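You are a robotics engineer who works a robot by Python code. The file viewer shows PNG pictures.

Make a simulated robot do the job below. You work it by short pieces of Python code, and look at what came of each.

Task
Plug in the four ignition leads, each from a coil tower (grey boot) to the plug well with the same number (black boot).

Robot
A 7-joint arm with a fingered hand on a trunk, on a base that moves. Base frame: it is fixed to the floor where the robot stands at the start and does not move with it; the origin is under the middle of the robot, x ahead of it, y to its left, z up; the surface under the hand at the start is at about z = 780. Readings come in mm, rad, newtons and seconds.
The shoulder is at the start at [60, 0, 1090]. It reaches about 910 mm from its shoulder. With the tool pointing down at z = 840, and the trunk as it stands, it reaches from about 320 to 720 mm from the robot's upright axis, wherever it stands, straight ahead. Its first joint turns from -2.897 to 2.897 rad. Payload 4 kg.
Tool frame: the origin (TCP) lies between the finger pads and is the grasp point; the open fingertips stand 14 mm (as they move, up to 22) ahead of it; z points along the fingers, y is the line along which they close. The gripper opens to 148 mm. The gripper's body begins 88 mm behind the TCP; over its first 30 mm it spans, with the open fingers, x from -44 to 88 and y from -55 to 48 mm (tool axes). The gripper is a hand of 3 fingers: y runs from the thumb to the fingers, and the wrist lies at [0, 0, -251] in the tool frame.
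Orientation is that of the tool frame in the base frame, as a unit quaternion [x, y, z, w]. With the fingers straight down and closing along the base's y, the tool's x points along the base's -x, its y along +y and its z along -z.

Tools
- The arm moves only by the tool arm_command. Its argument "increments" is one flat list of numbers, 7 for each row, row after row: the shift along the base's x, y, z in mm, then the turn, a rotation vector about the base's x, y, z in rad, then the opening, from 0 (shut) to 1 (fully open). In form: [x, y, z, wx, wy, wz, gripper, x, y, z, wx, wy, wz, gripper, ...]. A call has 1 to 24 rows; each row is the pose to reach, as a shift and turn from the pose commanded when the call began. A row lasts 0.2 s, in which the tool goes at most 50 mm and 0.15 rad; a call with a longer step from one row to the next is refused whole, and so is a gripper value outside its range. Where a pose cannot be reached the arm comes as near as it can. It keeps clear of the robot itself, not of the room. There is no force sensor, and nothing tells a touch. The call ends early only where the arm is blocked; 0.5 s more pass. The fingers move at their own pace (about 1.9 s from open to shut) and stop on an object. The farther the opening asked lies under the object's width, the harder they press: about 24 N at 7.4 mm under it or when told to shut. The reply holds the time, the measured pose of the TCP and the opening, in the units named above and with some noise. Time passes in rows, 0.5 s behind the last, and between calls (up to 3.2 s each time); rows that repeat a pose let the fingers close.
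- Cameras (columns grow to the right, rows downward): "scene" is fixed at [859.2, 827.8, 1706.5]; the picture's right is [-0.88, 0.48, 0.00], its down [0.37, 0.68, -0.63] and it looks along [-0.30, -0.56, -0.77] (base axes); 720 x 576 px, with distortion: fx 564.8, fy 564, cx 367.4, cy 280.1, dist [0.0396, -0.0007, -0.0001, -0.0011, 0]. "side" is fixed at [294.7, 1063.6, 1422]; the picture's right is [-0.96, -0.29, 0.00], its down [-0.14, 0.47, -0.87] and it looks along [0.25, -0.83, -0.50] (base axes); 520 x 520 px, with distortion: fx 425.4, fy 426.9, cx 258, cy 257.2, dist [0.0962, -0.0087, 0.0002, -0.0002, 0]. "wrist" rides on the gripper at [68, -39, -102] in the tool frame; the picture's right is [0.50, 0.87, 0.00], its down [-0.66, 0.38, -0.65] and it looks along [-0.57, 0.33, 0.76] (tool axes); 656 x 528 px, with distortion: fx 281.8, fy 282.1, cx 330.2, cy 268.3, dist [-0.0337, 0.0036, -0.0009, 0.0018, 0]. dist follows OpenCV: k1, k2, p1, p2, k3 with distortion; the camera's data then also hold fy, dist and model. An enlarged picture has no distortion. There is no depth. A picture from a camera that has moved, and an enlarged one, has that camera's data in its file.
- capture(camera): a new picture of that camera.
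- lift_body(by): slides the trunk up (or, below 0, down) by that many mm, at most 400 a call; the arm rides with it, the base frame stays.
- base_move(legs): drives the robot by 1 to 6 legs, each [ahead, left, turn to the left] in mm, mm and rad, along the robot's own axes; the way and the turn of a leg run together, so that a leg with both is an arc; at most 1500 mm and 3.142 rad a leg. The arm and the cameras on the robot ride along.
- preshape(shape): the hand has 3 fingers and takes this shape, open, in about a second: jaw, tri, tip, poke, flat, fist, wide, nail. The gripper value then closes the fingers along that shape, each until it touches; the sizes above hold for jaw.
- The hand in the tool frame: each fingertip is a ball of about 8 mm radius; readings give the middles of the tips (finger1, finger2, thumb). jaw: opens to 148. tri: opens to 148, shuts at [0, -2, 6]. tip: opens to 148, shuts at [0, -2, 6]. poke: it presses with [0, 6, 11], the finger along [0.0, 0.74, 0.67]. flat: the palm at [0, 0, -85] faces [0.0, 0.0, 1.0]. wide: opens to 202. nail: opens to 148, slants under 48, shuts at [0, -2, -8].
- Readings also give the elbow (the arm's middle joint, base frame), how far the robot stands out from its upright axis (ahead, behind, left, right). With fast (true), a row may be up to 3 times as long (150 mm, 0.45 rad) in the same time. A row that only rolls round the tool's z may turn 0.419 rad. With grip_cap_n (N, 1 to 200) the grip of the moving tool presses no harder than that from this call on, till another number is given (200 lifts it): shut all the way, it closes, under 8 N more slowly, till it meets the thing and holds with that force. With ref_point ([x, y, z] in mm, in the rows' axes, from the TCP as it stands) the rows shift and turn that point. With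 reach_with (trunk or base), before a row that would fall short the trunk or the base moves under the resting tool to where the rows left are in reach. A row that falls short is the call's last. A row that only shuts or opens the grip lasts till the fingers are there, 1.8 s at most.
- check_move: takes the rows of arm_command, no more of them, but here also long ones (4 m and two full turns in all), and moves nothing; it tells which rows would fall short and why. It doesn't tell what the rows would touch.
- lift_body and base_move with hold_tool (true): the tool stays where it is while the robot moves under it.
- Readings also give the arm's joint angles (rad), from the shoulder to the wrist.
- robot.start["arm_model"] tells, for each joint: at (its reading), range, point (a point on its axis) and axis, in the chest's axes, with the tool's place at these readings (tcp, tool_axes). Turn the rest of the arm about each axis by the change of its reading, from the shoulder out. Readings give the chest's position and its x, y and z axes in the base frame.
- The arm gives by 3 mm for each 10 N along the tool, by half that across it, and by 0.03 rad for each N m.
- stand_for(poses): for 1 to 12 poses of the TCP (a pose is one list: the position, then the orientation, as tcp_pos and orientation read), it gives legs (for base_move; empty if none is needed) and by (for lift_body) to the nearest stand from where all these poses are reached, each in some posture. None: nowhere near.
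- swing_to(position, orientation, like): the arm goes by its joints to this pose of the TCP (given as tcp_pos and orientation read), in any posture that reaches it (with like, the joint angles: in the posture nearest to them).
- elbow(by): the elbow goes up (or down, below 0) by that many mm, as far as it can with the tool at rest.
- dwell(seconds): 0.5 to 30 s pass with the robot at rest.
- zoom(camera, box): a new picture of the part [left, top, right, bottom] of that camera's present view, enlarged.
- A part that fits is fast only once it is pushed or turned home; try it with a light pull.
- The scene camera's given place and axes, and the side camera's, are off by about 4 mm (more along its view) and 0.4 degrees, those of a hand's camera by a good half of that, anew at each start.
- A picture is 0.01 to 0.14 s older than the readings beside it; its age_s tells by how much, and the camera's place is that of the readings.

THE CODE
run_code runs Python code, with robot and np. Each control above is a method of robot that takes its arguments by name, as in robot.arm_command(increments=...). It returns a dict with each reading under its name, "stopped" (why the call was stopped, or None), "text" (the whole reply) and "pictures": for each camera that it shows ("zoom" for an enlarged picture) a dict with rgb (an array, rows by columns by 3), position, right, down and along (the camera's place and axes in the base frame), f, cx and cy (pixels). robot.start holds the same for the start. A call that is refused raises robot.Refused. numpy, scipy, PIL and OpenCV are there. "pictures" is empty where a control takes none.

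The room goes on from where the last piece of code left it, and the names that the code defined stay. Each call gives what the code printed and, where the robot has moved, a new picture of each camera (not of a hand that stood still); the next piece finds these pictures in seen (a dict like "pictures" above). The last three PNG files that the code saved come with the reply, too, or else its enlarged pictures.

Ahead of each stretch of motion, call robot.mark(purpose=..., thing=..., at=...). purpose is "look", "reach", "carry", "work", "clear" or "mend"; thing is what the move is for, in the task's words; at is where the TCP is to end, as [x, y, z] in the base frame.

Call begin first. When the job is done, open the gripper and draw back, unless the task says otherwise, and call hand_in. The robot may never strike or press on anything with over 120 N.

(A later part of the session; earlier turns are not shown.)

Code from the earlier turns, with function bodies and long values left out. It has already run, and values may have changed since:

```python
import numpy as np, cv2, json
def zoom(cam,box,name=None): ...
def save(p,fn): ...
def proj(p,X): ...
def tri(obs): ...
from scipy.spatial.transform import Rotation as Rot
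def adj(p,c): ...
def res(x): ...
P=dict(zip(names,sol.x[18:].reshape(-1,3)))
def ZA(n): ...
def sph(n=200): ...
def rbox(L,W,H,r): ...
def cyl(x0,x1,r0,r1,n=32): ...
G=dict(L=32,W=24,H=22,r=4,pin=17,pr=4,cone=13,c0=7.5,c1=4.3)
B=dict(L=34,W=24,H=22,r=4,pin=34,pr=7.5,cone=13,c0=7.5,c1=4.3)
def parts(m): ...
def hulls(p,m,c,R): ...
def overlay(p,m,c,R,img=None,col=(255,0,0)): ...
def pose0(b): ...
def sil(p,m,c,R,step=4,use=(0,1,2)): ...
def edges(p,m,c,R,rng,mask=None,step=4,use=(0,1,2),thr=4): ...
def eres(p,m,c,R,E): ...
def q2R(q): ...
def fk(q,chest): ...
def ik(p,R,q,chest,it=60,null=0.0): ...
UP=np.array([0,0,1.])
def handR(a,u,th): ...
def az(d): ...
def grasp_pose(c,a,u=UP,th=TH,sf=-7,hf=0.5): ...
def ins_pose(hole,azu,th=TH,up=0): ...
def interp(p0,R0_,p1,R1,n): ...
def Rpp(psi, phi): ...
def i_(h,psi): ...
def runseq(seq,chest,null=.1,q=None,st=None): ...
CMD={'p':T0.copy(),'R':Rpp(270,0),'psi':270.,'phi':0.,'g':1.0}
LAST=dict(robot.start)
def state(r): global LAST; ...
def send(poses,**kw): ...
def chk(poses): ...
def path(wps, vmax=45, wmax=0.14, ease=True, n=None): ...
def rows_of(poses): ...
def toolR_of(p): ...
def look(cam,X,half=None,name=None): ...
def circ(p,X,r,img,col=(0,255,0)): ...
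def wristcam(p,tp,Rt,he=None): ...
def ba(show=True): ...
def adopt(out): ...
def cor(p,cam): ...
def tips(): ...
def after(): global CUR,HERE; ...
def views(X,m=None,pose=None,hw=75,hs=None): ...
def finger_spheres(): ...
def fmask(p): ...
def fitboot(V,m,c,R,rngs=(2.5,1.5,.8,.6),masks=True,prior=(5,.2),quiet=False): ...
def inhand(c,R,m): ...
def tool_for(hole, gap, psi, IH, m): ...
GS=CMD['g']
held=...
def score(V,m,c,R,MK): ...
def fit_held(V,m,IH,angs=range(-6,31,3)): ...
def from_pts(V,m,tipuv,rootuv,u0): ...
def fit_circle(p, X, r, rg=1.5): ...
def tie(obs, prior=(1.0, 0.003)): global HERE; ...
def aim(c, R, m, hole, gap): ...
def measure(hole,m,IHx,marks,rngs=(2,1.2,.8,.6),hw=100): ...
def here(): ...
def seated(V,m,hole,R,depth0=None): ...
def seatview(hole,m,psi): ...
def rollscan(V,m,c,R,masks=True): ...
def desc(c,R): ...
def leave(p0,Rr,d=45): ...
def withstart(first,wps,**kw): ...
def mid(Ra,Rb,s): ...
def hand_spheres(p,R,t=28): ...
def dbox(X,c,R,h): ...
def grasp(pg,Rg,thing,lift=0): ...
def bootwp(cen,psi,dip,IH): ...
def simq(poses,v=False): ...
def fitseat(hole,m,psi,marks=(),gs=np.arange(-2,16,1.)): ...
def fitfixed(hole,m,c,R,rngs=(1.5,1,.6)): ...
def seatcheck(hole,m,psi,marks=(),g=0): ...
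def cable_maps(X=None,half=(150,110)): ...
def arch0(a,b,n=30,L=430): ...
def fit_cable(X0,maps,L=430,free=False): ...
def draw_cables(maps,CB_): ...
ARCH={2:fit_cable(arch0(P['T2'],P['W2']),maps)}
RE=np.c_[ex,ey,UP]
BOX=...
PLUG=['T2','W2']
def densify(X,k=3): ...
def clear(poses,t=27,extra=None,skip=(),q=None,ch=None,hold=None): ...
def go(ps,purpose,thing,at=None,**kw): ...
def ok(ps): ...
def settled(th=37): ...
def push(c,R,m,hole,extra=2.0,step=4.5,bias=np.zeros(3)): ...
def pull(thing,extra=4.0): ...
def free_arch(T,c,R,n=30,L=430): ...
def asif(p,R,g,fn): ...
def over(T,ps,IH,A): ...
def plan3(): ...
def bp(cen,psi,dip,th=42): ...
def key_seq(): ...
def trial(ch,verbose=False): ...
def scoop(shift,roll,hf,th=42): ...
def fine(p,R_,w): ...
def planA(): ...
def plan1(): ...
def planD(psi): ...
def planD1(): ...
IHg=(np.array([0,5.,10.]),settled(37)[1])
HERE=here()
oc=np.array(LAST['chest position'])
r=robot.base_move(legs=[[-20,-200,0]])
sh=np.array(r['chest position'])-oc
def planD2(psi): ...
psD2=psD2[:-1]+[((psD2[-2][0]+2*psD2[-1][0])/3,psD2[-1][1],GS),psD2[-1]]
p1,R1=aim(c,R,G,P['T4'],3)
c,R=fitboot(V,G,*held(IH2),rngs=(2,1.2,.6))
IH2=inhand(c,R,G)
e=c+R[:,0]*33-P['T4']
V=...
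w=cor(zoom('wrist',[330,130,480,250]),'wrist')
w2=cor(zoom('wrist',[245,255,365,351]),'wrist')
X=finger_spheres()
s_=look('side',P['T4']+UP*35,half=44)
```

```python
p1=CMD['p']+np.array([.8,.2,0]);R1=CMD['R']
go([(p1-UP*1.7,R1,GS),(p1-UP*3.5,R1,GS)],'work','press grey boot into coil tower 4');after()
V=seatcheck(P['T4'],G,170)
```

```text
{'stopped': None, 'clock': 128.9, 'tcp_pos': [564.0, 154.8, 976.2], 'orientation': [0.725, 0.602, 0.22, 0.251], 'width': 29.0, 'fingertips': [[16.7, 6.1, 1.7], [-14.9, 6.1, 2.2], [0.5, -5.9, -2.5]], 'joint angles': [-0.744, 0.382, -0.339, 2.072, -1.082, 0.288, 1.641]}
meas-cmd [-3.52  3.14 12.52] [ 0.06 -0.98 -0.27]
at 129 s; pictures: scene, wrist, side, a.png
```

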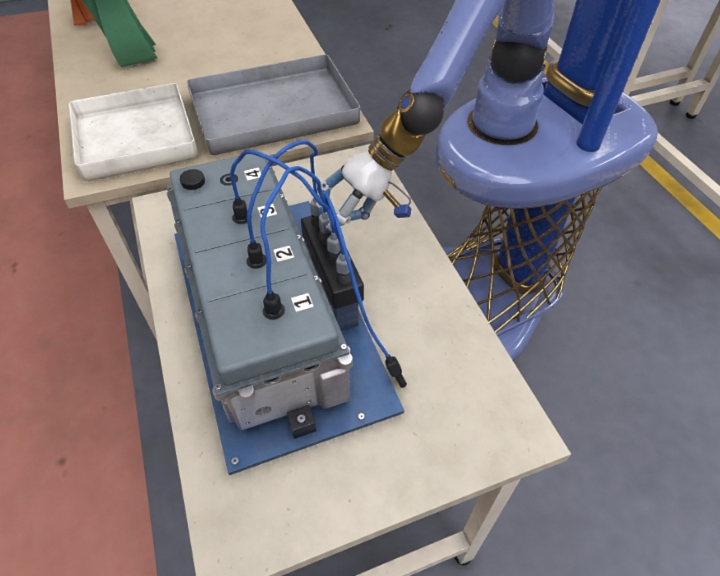

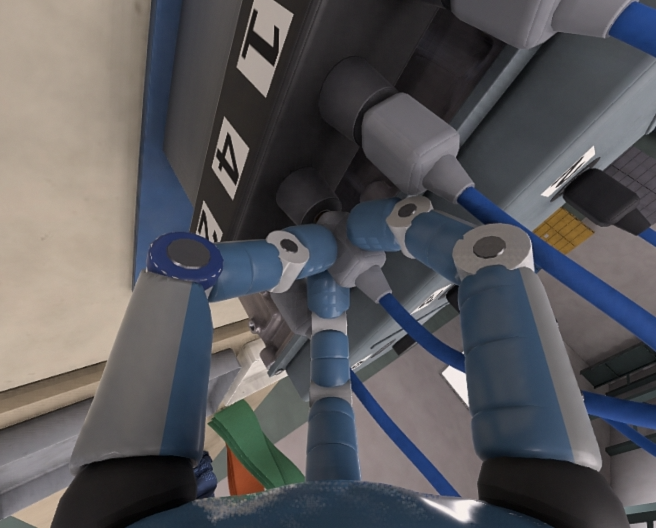

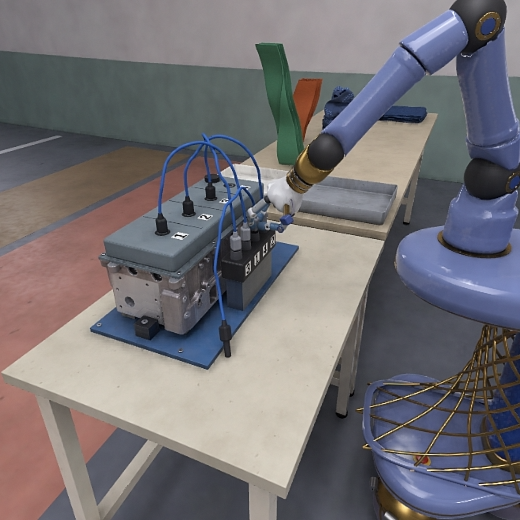

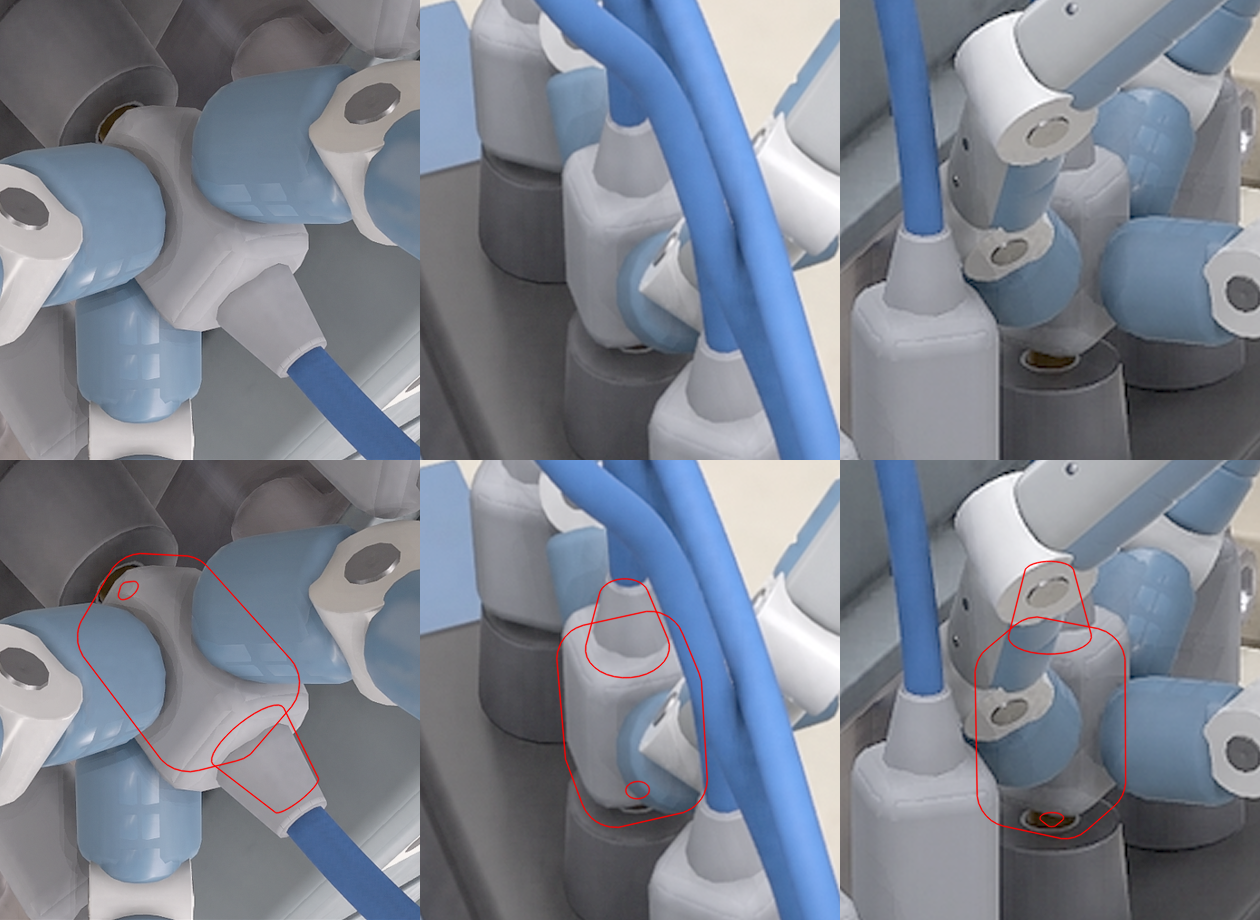

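```python
X0=finger_spheres();piv=P['T4']
for dpsi in(0,-15,-22,-30,-38):
    Rz=Rot.from_rotvec([0,0,np.radians(dpsi)]).as_matrix();X=(X0-piv)@Rz.T+piv-UP*4.5;o=[]
    for k,psi in(('T1',212),('T2',135)):
        Rk=np.c_[az(psi),az(psi+90),UP];o.append(dbox(X,P[k]+UP*17,Rk,np.array([11,11,17.])).min().round(1));o.append((dbox(X,P[k]+UP*40,Rk,np.array([0,0,6.]))-7).min().round(1))
    print(dpsi,o);clear([(piv+Rz@(HERE[0]-piv)-UP*4.5,Rz@HERE[1],GS)]*2,t=17.5,skip=('towers','T1','T2'))
```

```text
0 [np.float64(7.7), np.float64(11.6), np.float64(10.0), np.float64(15.1)]
2 rows; end q [-0.76  0.39 -0.35  2.07 -1.1   0.28  1.67] min|q6| 0.28 err 0.0 maxstep 0.03
{'flange': (39.9, 1, 0), 'coil': (18.2, 1, 22), 'arch2': (6.7, 0, 15), 'arch1': (4.5, 1, 4)}
-15 [np.float64(5.0), np.float64(5.8), np.float64(17.9), np.float64(22.7)]
2 rows; end q [-0.8   0.46 -0.31  1.95 -0.93  0.52  1.76] min|q6| 0.52 err 0.0 maxstep 0.23
{'flange': (35.5, 1, 0), 'coil': (18.2, 1, 22), 'arch2': (15.4, 0, 15), 'arch1': (-4.2, 0, 6)}
-22 [np.float64(7.0), np.float64(5.7), np.float64(21.7), np.float64(26.5)]
2 rows; end q [-0.81  0.5  -0.3   1.88 -0.85  0.62  1.8 ] min|q6| 0.62 err 0.0 maxstep 0.33
{'flange': (33.5, 0, 0), 'coil': (18.2, 1, 22), 'arch2': (18.7, 0, 14), 'arch3': (37.7, 0, 7), 'arch1': (-8.6, 1, 6)}
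-30 [np.float64(10.1), np.float64(8.0), np.float64(25.8), np.float64(30.9)]
2 rows; end q [-0.81  0.55 -0.29  1.79 -0.77  0.74  1.84] min|q6| 0.74 err 0.0 maxstep 0.45
{'flange': (30.9, 0, 1), 'coil': (18.2, 1, 22), 'arch2': (22.7, 1, 14), 'arch3': (34.8, 1, 8), 'arch1': (-9.6, 1, 7)}
-38 [np.float64(13.8), np.float64(12.1), np.float64(29.5), np.float64(35.3)]
2 rows; end q [-0.81  0.61 -0.29  1.69 -0.69  0.86  1.89] min|q6| 0.86 err 0.0 maxstep 0.57
{'engine': (36.2, 0, 3), 'flange': (28.4, 1, 1), 'coil': (18.2, 1, 22), 'T3': (38.0, 1, 37), 'arch2': (26.8, 1, 14), 'arch3': (29.2, 0, 37), 'arch1': (-13.0, 1, 7)}
at 129 s; pictures: none, as the robot has not moved
```

```python
pb=CMD['p']-np.array([.8,.2,0]);R1=CMD['R'];G30=30.5/148
def atz(z): return np.array([pb[0],pb[1],z])
go([(atz(972),R1,GS),(atz(978),R1,GS),(atz(979),R1,G30),(atz(981),R1,G30),(atz(984),R1,G30)],'mend','grip higher on the grey boot in coil tower 4');after()
Ru=np.c_[-UP,np.cross(az(170),-UP),az(170)];mm=dict(G);mm['pin']=1.3;mm['pr']=2
w=look('wrist',P['T4']+UP*22,half=100);V=[w,look('scene',P['T4']+UP*22),look('side',P['T4']+UP*22)]
c,R=fitboot(V,mm,P['T4']+UP*21.5,Ru,rngs=(2.5,1.5,.8),prior=(3,.08));print('face-hole',c+R[:,0]*17-P['T4'],R[:,0].round(3).tolist());inhand(c,R,G)
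```

```text
{'stopped': None, 'clock': 130.3, 'tcp_pos': [567.3, 153.8, 983.6], 'orientation': [0.726, 0.605, 0.213, 0.247], 'width': 30.1, 'fingertips': [[19.7, 6.3, 2.3], [-16.8, 6.2, 3.2], [0.0, -8.3, -1.9]], 'joint angles': [-0.684, 0.356, -0.276, 2.058, -0.997, 0.325, 1.529]}
meas-cmd [ 0.58  2.34 -0.4 ] [-0.14 -0.01 -0.19]
fit n [62, 54, 33] med [0.12, 0.08, 0.3]
face-hole [0.2  0.04 4.37] [-0.016, 0.018, -1.0]
in hand: centre [ 0.96  2.14 13.88] axis [ 0.   -0.63  0.78] theta 39.2 tips in boot frame [[-11.5, -18.9, 3.3], [-10.9, 17.6, 4.3], [-5.6, 0.2, 18.1]]
at 130 s; pictures: scene, wrist, side, a.png, b.png, c.png
```

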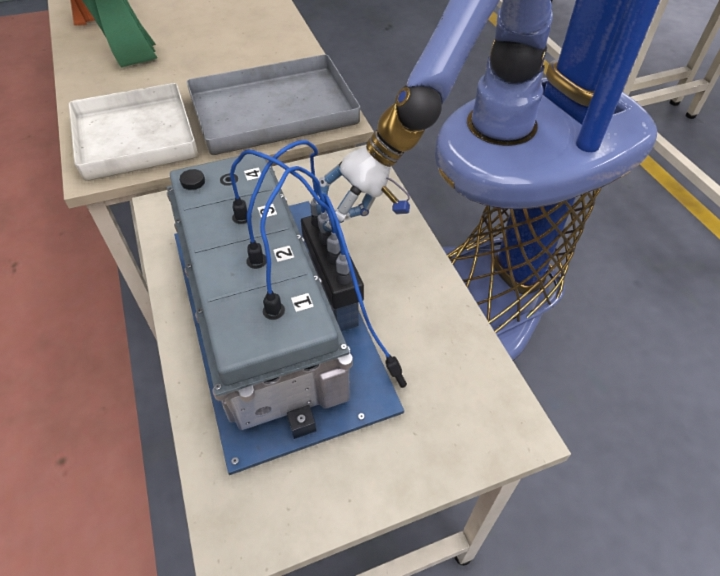

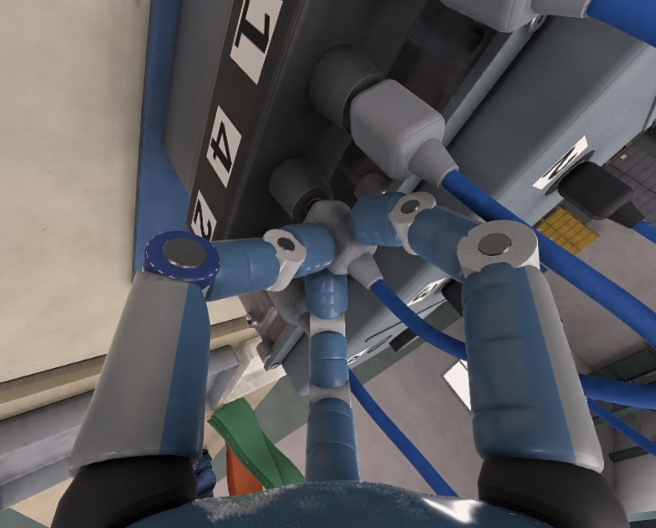

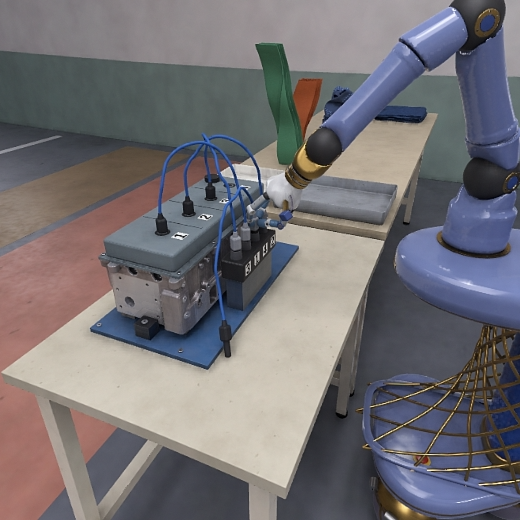

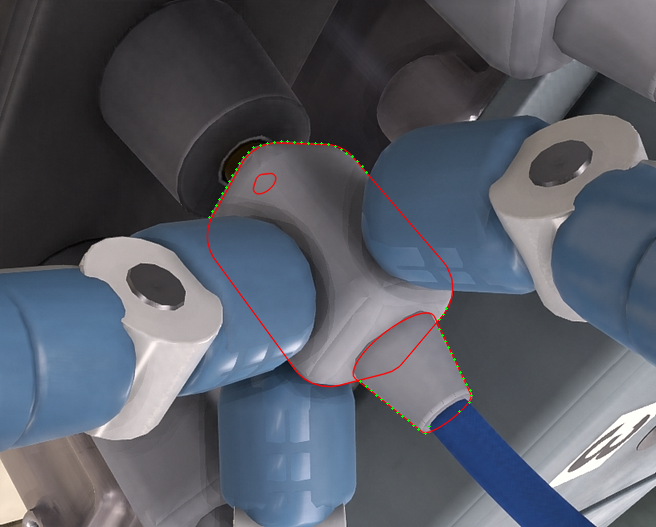

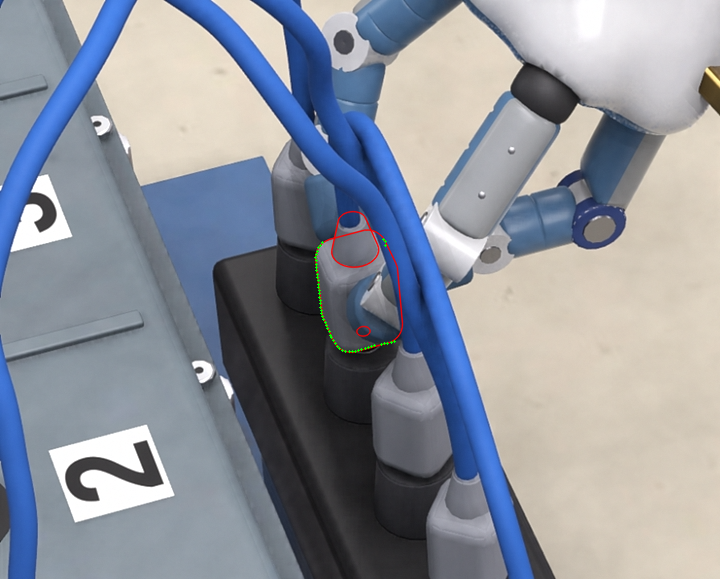

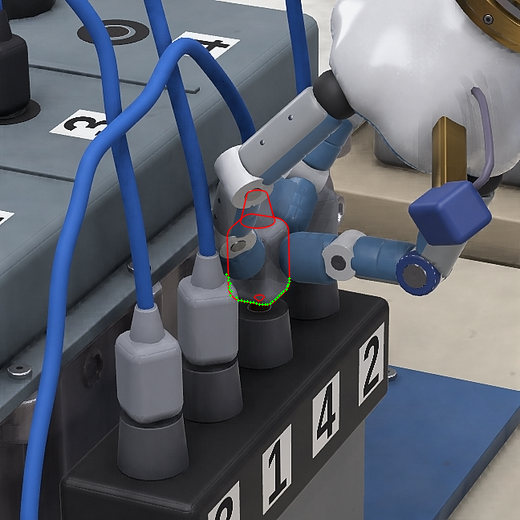

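```python
G34=34/148
go([(atz(985),R1,G34),(atz(986.5),R1,G34),(atz(986.5),R1,G34),(atz(986.5),R1,GS),(atz(986.5),R1,GS)],'mend','grip higher on the grey boot in coil tower 4');after()
V=[look('wrist',P['T4']+UP*22,half=100),look('scene',P['T4']+UP*22),look('side',P['T4']+UP*22)]
c,R=fitboot(V,mm,c,R,rngs=(2.5,1.5,.8),prior=(3,.08));print('face-hole',c+R[:,0]*17-P['T4'],R[:,0].round(3).tolist());inhand(c,R,G)
X=finger_spheres()-UP*4.4
for k,psi in(('T1',212),('T2',135)):
    Rk=np.c_[az(psi),az(psi+90),UP];print(k,dbox(X,P[k]+UP*17,Rk,np.array([11,11,17.])).min())
```

```text
{'stopped': None, 'clock': 132.6, 'tcp_pos': [566.3, 153.4, 984.4], 'orientation': [0.726, 0.606, 0.213, 0.246], 'width': 22.6, 'fingertips': [[17.5, 9.1, 4.3], [-15.9, 8.1, 3.9], [0.3, -12.6, 3.7]], 'joint angles': [-0.677, 0.351, -0.269, 2.056, -0.984, 0.328, 1.513]}
meas-cmd [-0.42  1.94 -2.1 ] [-0.08  0.08 -0.08]
fit n [57, 57, 31] med [0.11, 0.05, 0.29]
face-hole [-0.31 -0.65  4.5 ] [0.036, 0.02, -0.999]
in hand: centre [ 0.25  0.6  14.59] axis [ 0.01 -0.59  0.81] theta 36.2 tips in boot frame [[-13.1, -17.4, -1.0], [-13.3, 16.0, 0.4], [-1.0, -0.2, 17.1]]
T1 11.900943171551592
T2 10.18546509262645
at 133 s; pictures: scene, wrist, side, a.png, b.png, c.png
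```

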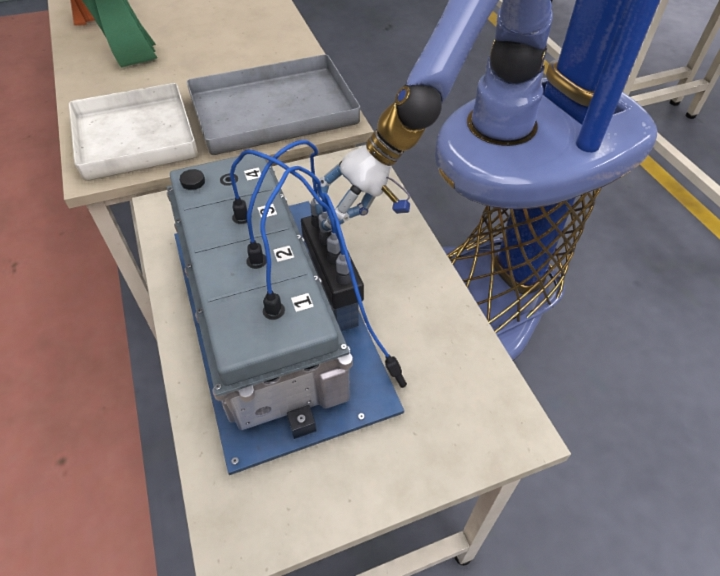

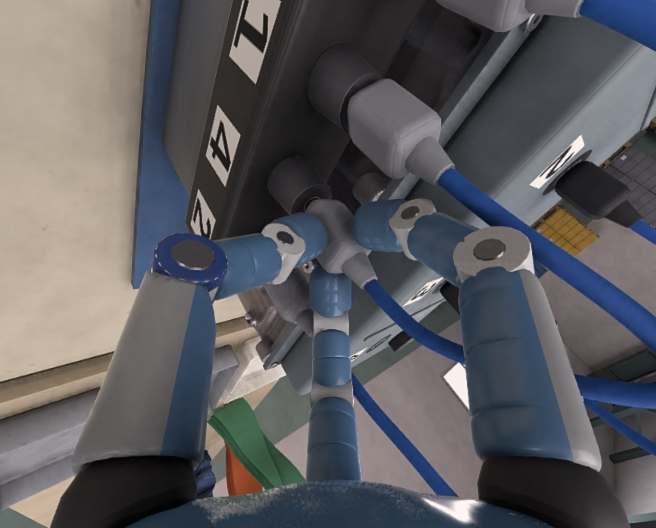

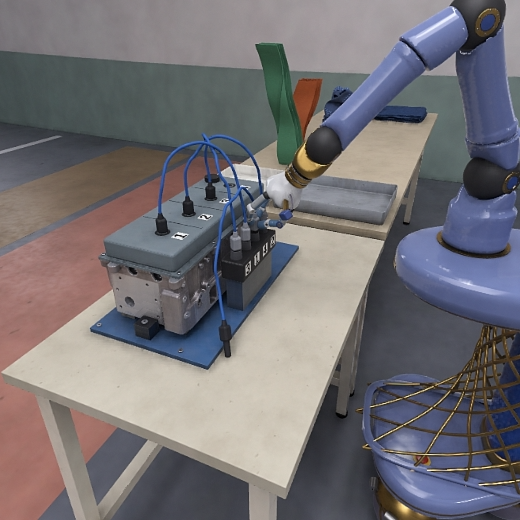

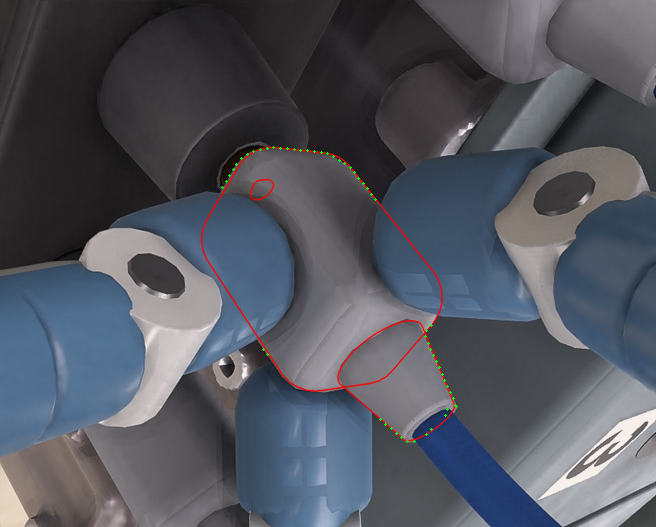

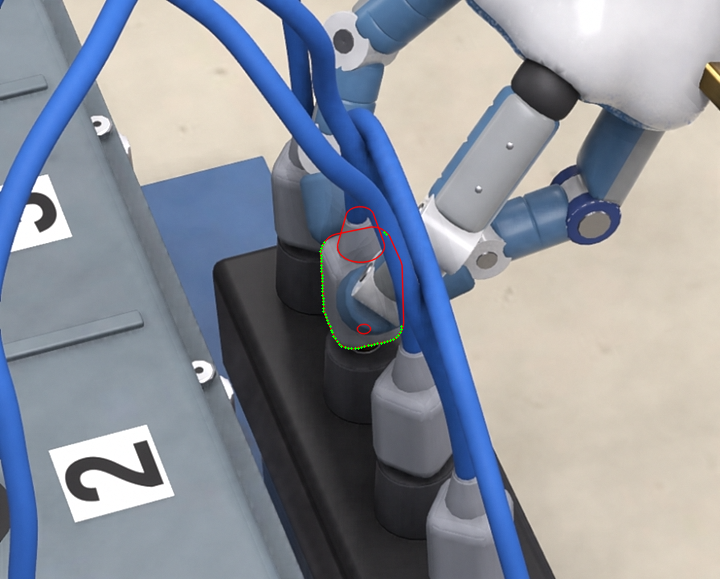

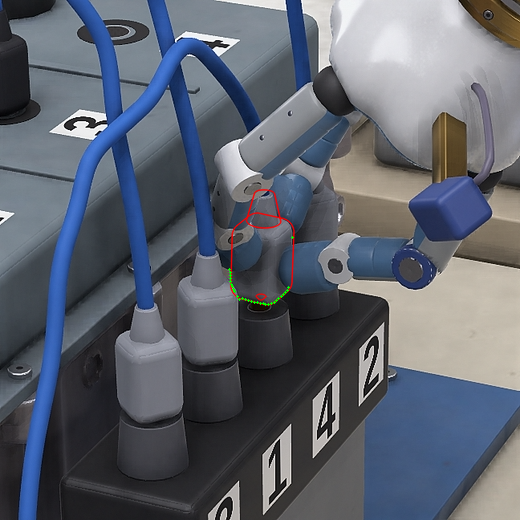

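```python
pc=CMD['p'].copy()
go([(pc+np.array([2.6,.6,0])*min(1,k/9+.2)-UP*k,R1,GS) for k in(3,6,9,11.5,14)],'work','press grey boot into coil tower 4');after()
V=seatcheck(P['T4'],G,170)
```

```text
{'stopped': None, 'clock': 134.1, 'tcp_pos': [566.6, 153.5, 977.2], 'orientation': [0.725, 0.605, 0.215, 0.248], 'width': 23.1, 'fingertips': [[17.1, 10.0, 3.4], [-14.9, 8.8, 4.0], [0.2, -9.6, 0.8]], 'joint angles': [-0.703, 0.377, -0.298, 2.058, -1.025, 0.305, 1.567]}
meas-cmd [-2.72  1.44  4.7 ] [-0.11 -0.27 -0.09]
at 134 s; pictures: scene, wrist, side, a.png
```

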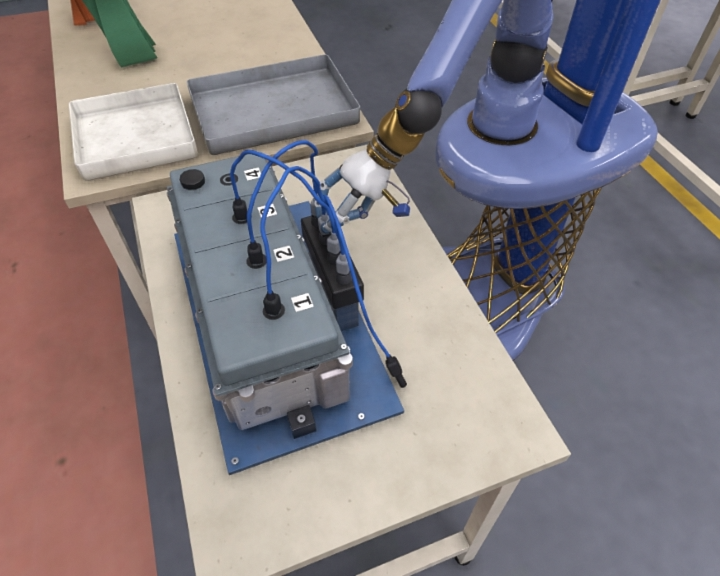

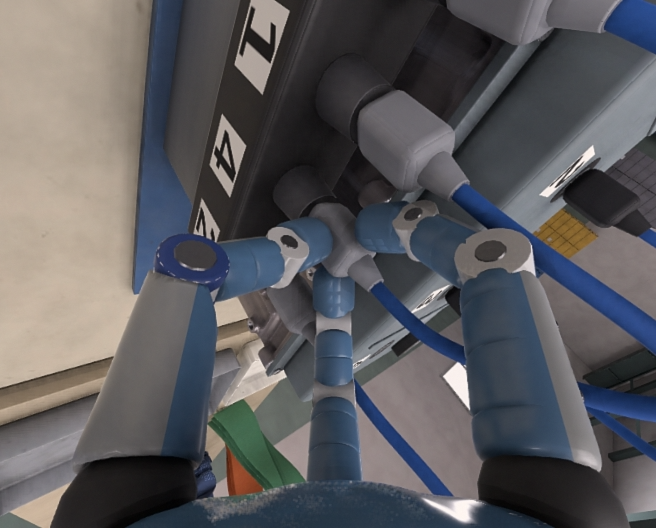

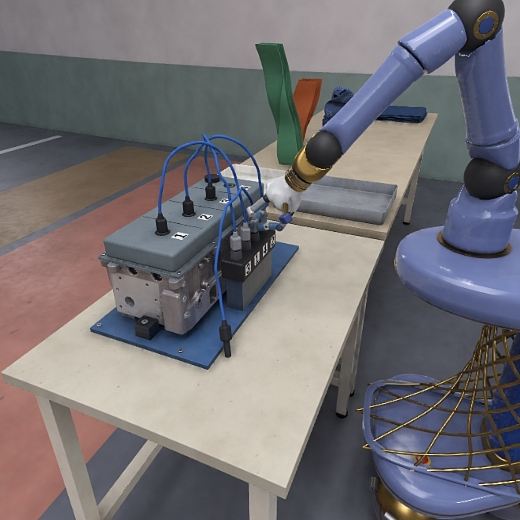

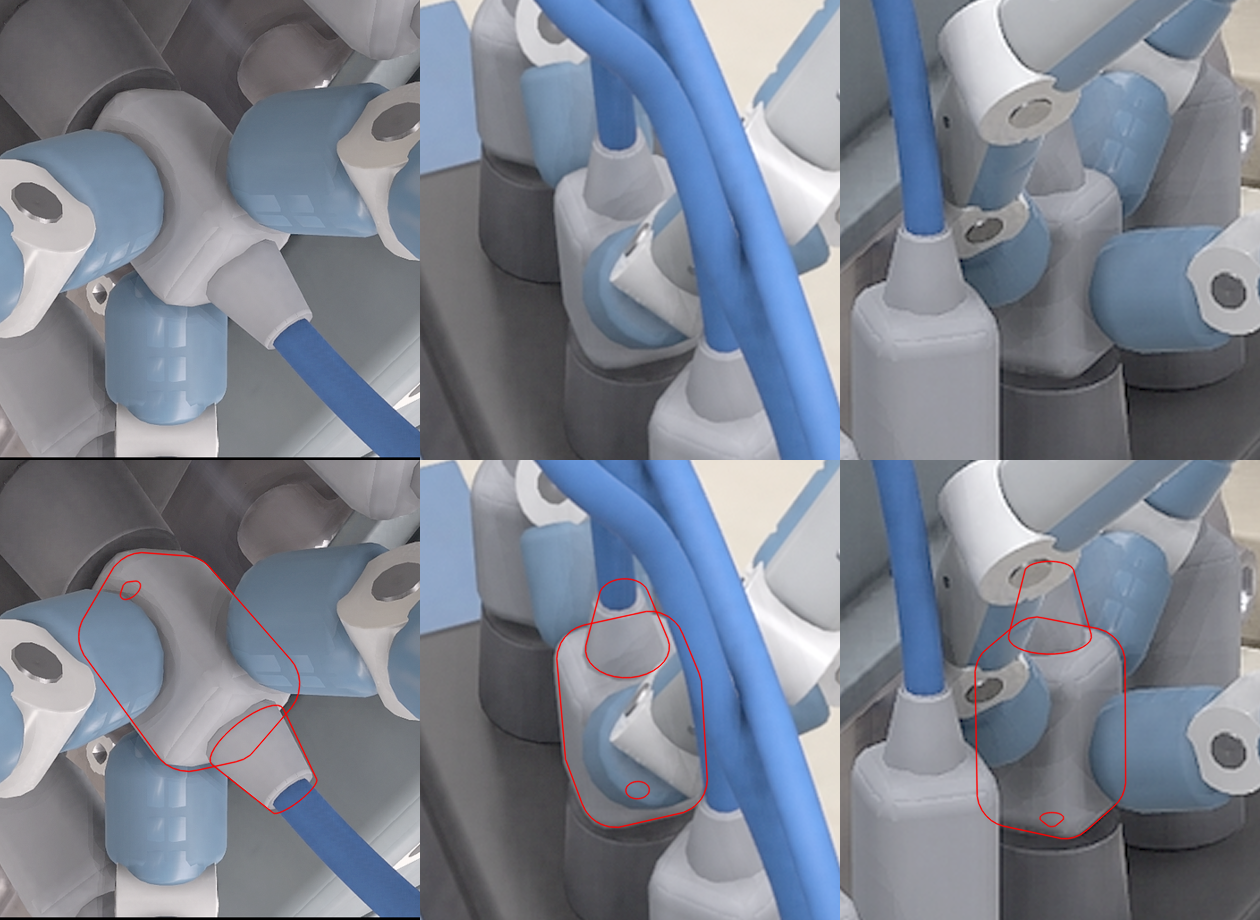

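```python
p1=CMD['p']+np.array([-2.2,-.4,0])
go([(p1+UP*4.5,R1,GS),(p1+UP*10.5,R1,GS)],'work','light pull on grey boot in coil tower 4');after();PLUG.append('T4')
V=seatcheck(P['T4'],G,170)
X0=np.array([565,410,820.])
b=look('scene',X0);save(b,'b.png');d=look('side',X0);save(d,'c.png')
```

```text
{'stopped': None, 'clock': 134.7, 'tcp_pos': [567.8, 153.1, 979.3], 'orientation': [0.726, 0.606, 0.213, 0.246], 'width': 22.5, 'fingertips': [[17.1, 9.5, 3.6], [-15.4, 8.0, 4.0], [-0.4, -10.3, 3.3]], 'joint angles': [-0.689, 0.363, -0.281, 2.058, -1.0, 0.318, 1.536]}
meas-cmd [ 0.68  1.44 -3.7 ] [-0.08  0.08 -0.08]
at 135 s; pictures: scene, wrist, side, a.png, b.png, c.png
```

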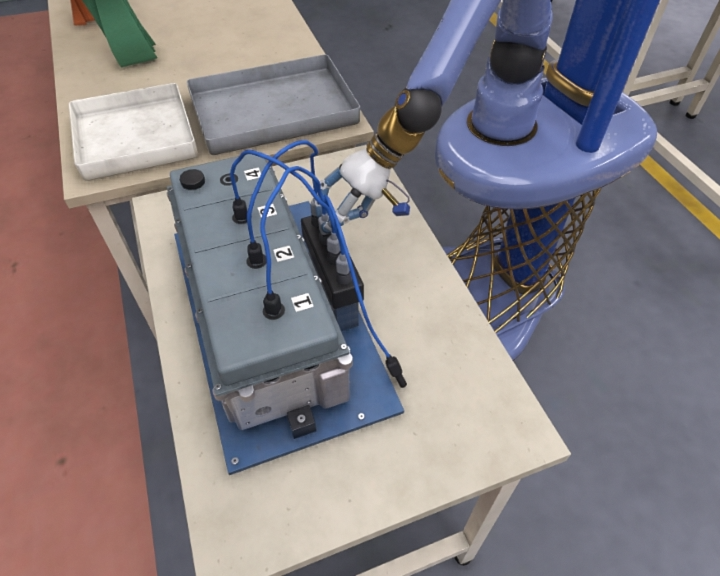

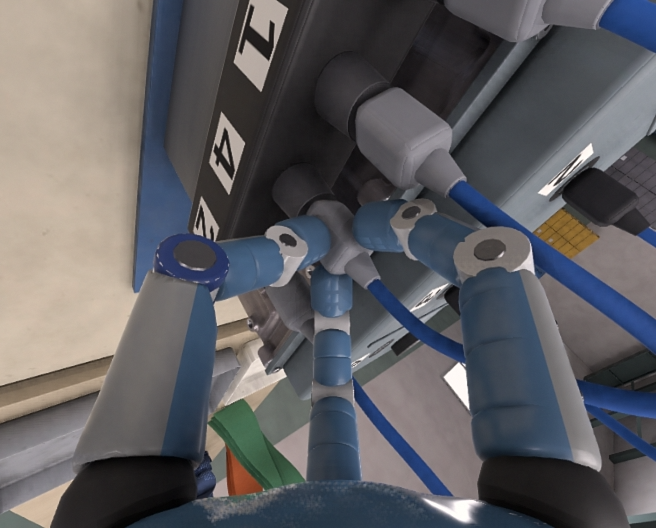

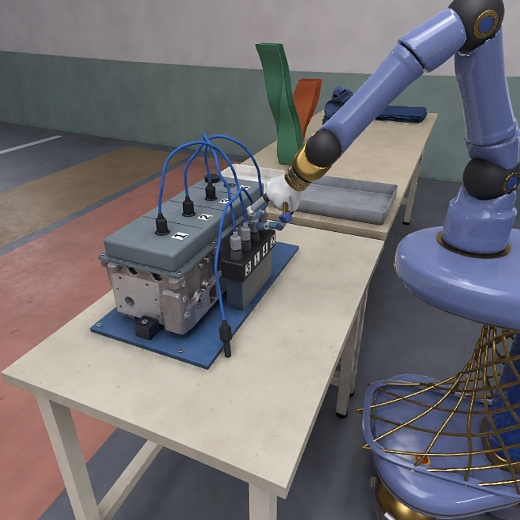

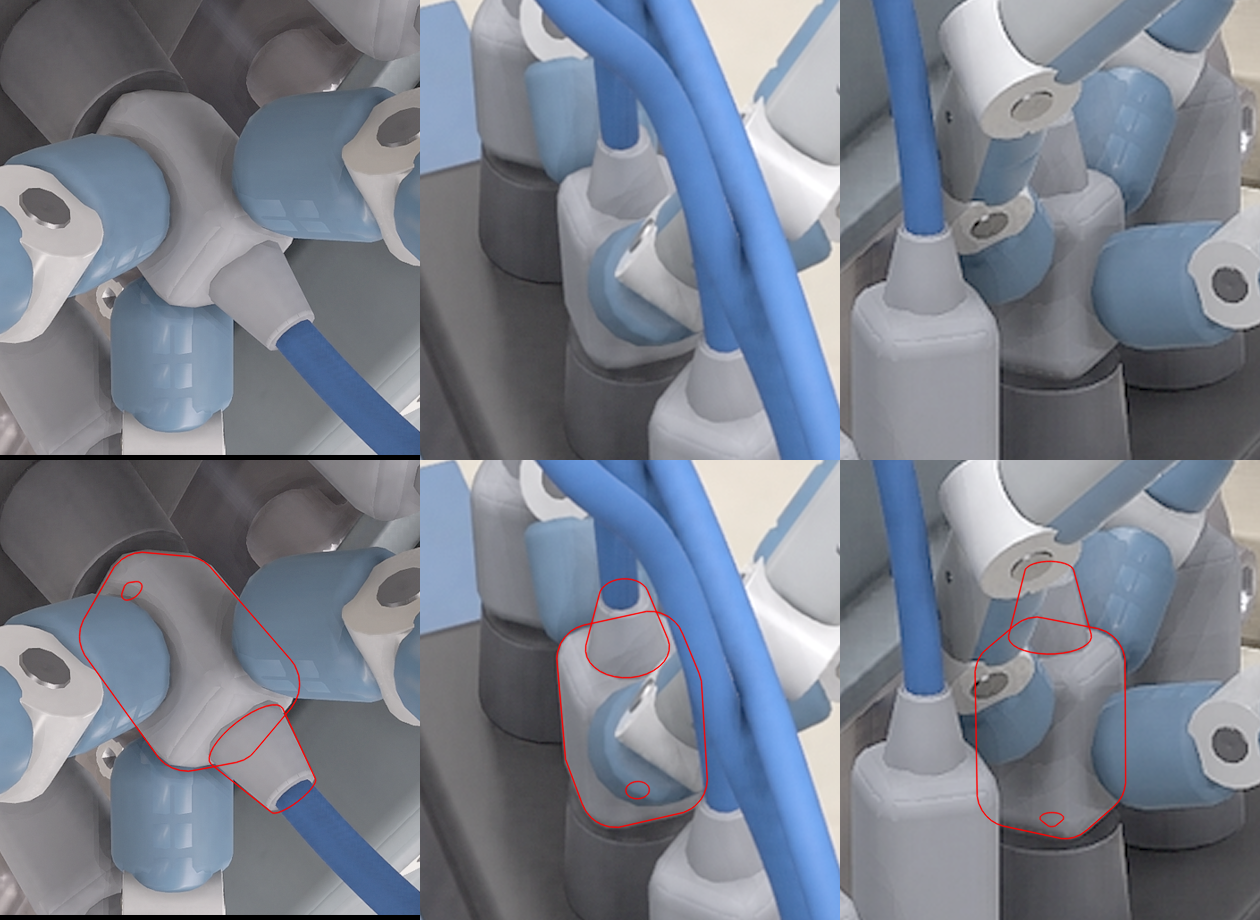

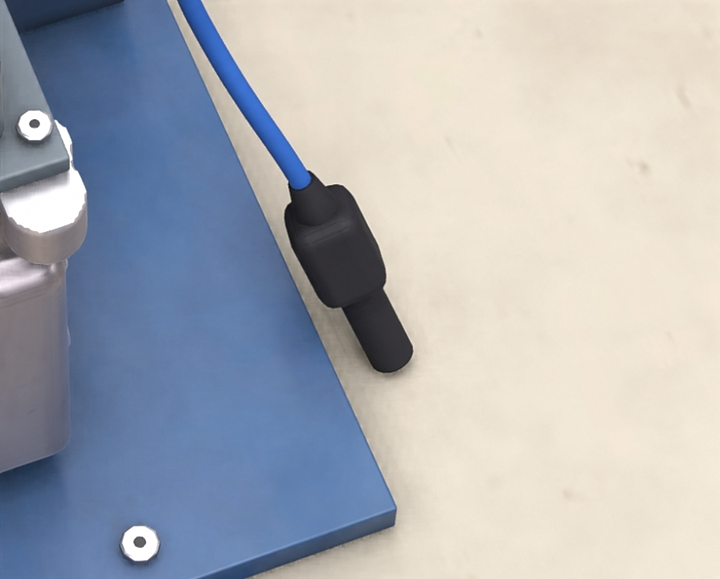

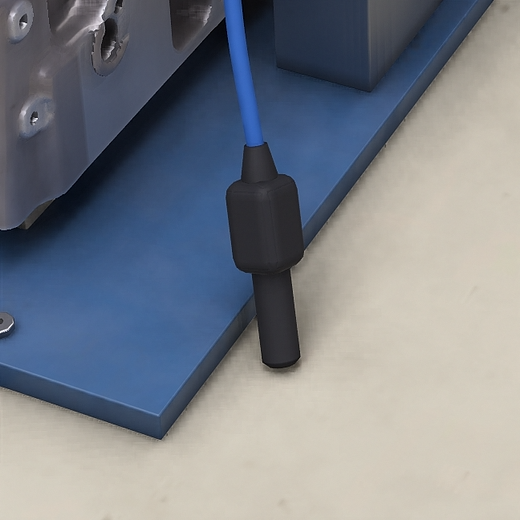

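```python
c,R=from_pts([b,d],B,[(392,352),(281,359)],[(301,183),(255,146)],UP)
c,R=rollscan([b,d],B,c,R,masks=False); desc(c,R); CB=(c,R)
```

```text
len 78.2 [0.4, 0.4] [0.1, 0.1]
[(300, -45), (303, -30), (302, -15), (288, 0), (262, 15), (295, 30)]
fit n [149, 174] med [0.07, 0.09]
centre [567.53 397.64 827.74] azimuth 121.0 dip 64.1 roll -43.1 up face [-0.92  0.21  0.32]
at 135 s; pictures: a.png, b.png
```

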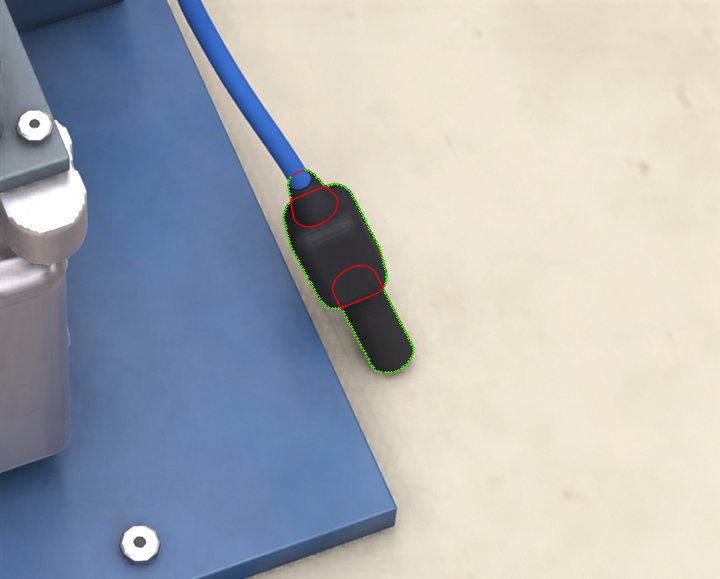

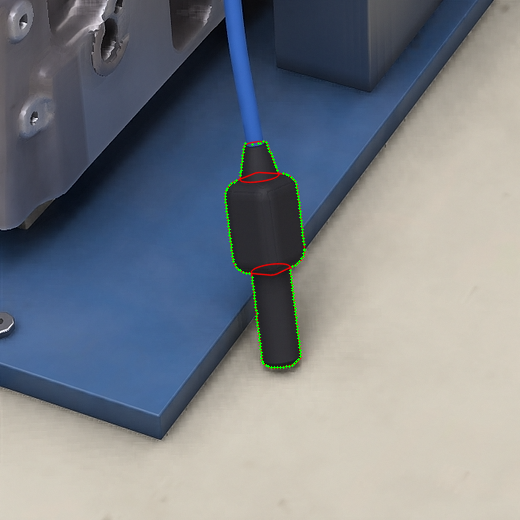

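```python
print(BOX,PLUG,RE)
c,R=CB;a=R[:,0]
for u in [R[:,1],-R[:,1],R[:,2],-R[:,2]]:
    pg,Rg=grasp_pose(c,a,u,sf=-4.5,hf=1)
    print('u',u.round(2),'pg',pg.round(1),'z',Rg[:,2].round(2),'y',Rg[:,1].round(2))
maps=cable_maps(np.array([560,260,1000.]),(260,260))
A4=fit_cable(free_arch(P['T4'],*CB),maps);print(A4.round(0))
```

```text
{'engine': (array([731.51, 151.01, 893.  ]), array([ 92., 240., 112.])), 'flange': (array([731.51, 151.01, 880.  ]), array([106., 250.,  88.])), 'coil': (array([580.22, 177.05, 860.  ]), array([ 28. , 101. ,  68.5])), 'towers': (array([580.22, 177.05, 940.  ]), array([13., 89., 13.])), 'plate': (array([697.76, 161.64, 785.9 ]), array([153.5, 284.3,   6.5]))} ['T2', 'W2', 'T3', 'W3', 'T1', 'W1', 'T4'] [[ 0.99  0.13  0.  ]
 [-0.13  0.99  0.  ]
 [ 0.    0.    1.  ]]
u [-0.31 -0.9  -0.3 ] pg [563.8 385.1 825.2] z [ 0.04  0.88 -0.47] y [0.38 0.42 0.82]
u [0.31 0.9  0.3 ] pg [572.  408.9 833.1] z [-0.37 -0.33 -0.87] y [-0.08 -0.92  0.38]
u [-0.92  0.21  0.32] pg [555.7 399.8 833.4] z [ 0.45  0.14 -0.88] y [ 0.84 -0.41  0.37]
u [ 0.92 -0.21 -0.32] pg [580.1 394.3 825. ] z [-0.79  0.42 -0.46] y [-0.54 -0.09  0.84]
[[ 577.  152.  999.]
 [ 577.  152. 1014.]
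 [ 581.  153. 1027.]
 [ 587.  155. 1040.]
 [ 594.  158. 1051.]
 [ 599.  164. 1060.]
 [ 602.  172. 1067.]
 [ 603.  181. 1073.]
 [ 601.  192. 1076.]
 [ 598.  204. 1078.]
 [ 594.  216. 1078.]
 [ 593.  229. 1077.]
 [ 595.  242. 1074.]
 [ 597.  255. 1069.]
 [ 600.  268. 1063.]
 [ 602.  280. 1054.]
 [ 603.  292. 1043.]
 [ 604.  302. 1030.]
 [ 604.  312. 1016.]
 [ 604.  321. 1002.]
 [ 604.  330.  987.]
 [ 603.  337.  972.]
 [ 602.  345.  958.]
 [ 600.  352.  943.]
 [ 597.  358.  927.]
 [ 593.  364.  912.]
 [ 587.  370.  896.]
 [ 582.  376.  881.]
 [ 577.  381.  867.]
 [ 574.  387.  854.]]
at 135 s; pictures: 491_zoom.png, 492_zoom.png
```

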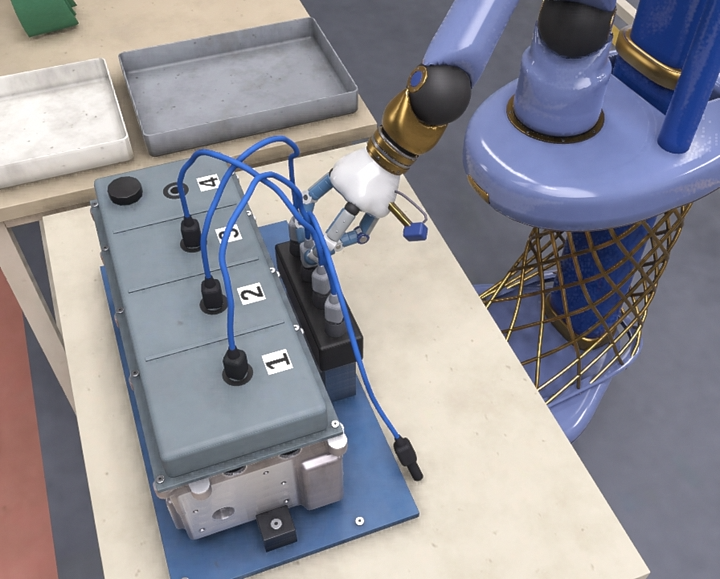

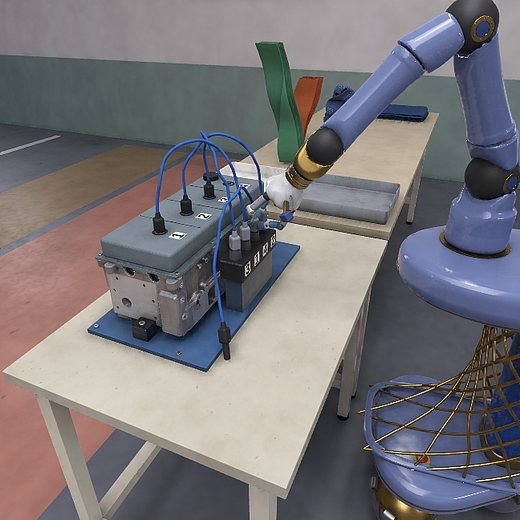

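```python
maps=cable_maps(np.array([600,220,1040.]),(180,180))
draw_cables(maps,[A4])
w=look('wrist',np.array([580,200,1020.]),half=120);save(w,'c.png')
for k in ARCH: print(k,ARCH[k][::3].round(0).tolist())
```

```text
2 [[570.0, 103.0, 999.0], [573.0, 103.0, 1046.0], [576.0, 112.0, 1090.0], [579.0, 136.0, 1126.0], [593.0, 160.0, 1159.0], [622.0, 178.0, 1185.0], [661.0, 192.0, 1185.0], [693.0, 202.0, 1158.0], [716.0, 207.0, 1121.0], [724.0, 206.0, 1080.0]]
3 [[590.0, 252.0, 999.0], [595.0, 249.0, 1044.0], [604.0, 242.0, 1089.0], [606.0, 231.0, 1135.0], [625.0, 220.0, 1167.0], [660.0, 200.0, 1178.0], [681.0, 164.0, 1176.0], [696.0, 130.0, 1155.0], [711.0, 112.0, 1120.0], [711.0, 100.0, 1080.0]]
1 [[583.0, 202.0, 999.0], [587.0, 202.0, 1044.0], [592.0, 204.0, 1088.0], [602.0, 210.0, 1131.0], [623.0, 221.0, 1168.0], [653.0, 242.0, 1187.0], [689.0, 266.0, 1183.0], [717.0, 287.0, 1160.0], [728.0, 302.0, 1121.0], [736.0, 311.0, 1080.0]]
at 135 s; pictures: a.png, b.png, c.png
```

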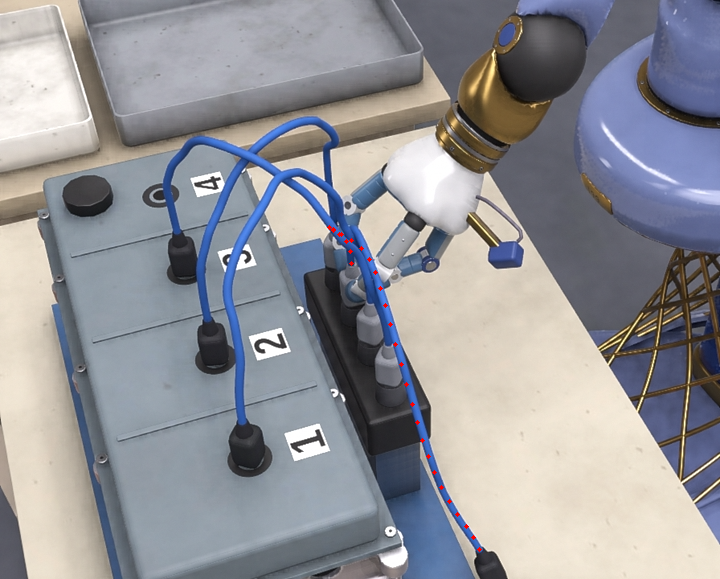

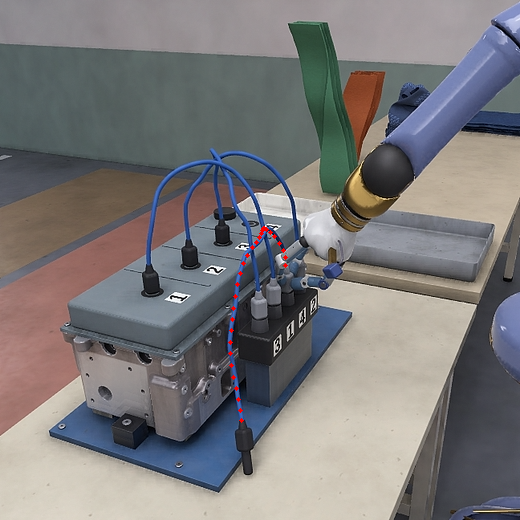

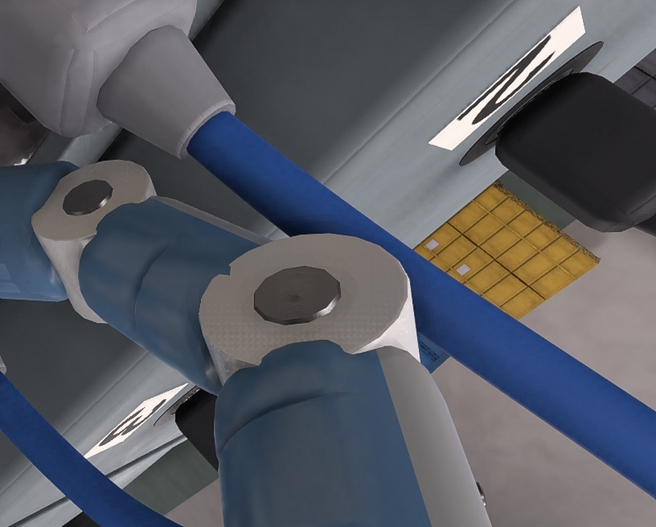

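```python
a_=look('scene',np.array([590,225,1060.]),half=55);save(a_,'a.png')
b_=look('side',np.array([590,225,1060.]),half=48);save(b_,'b.png')
save(robot.capture(camera='wrist')['pictures']['wrist'],'c.png')
```

```text
at 135 s; pictures: a.png, b.png, c.png
```

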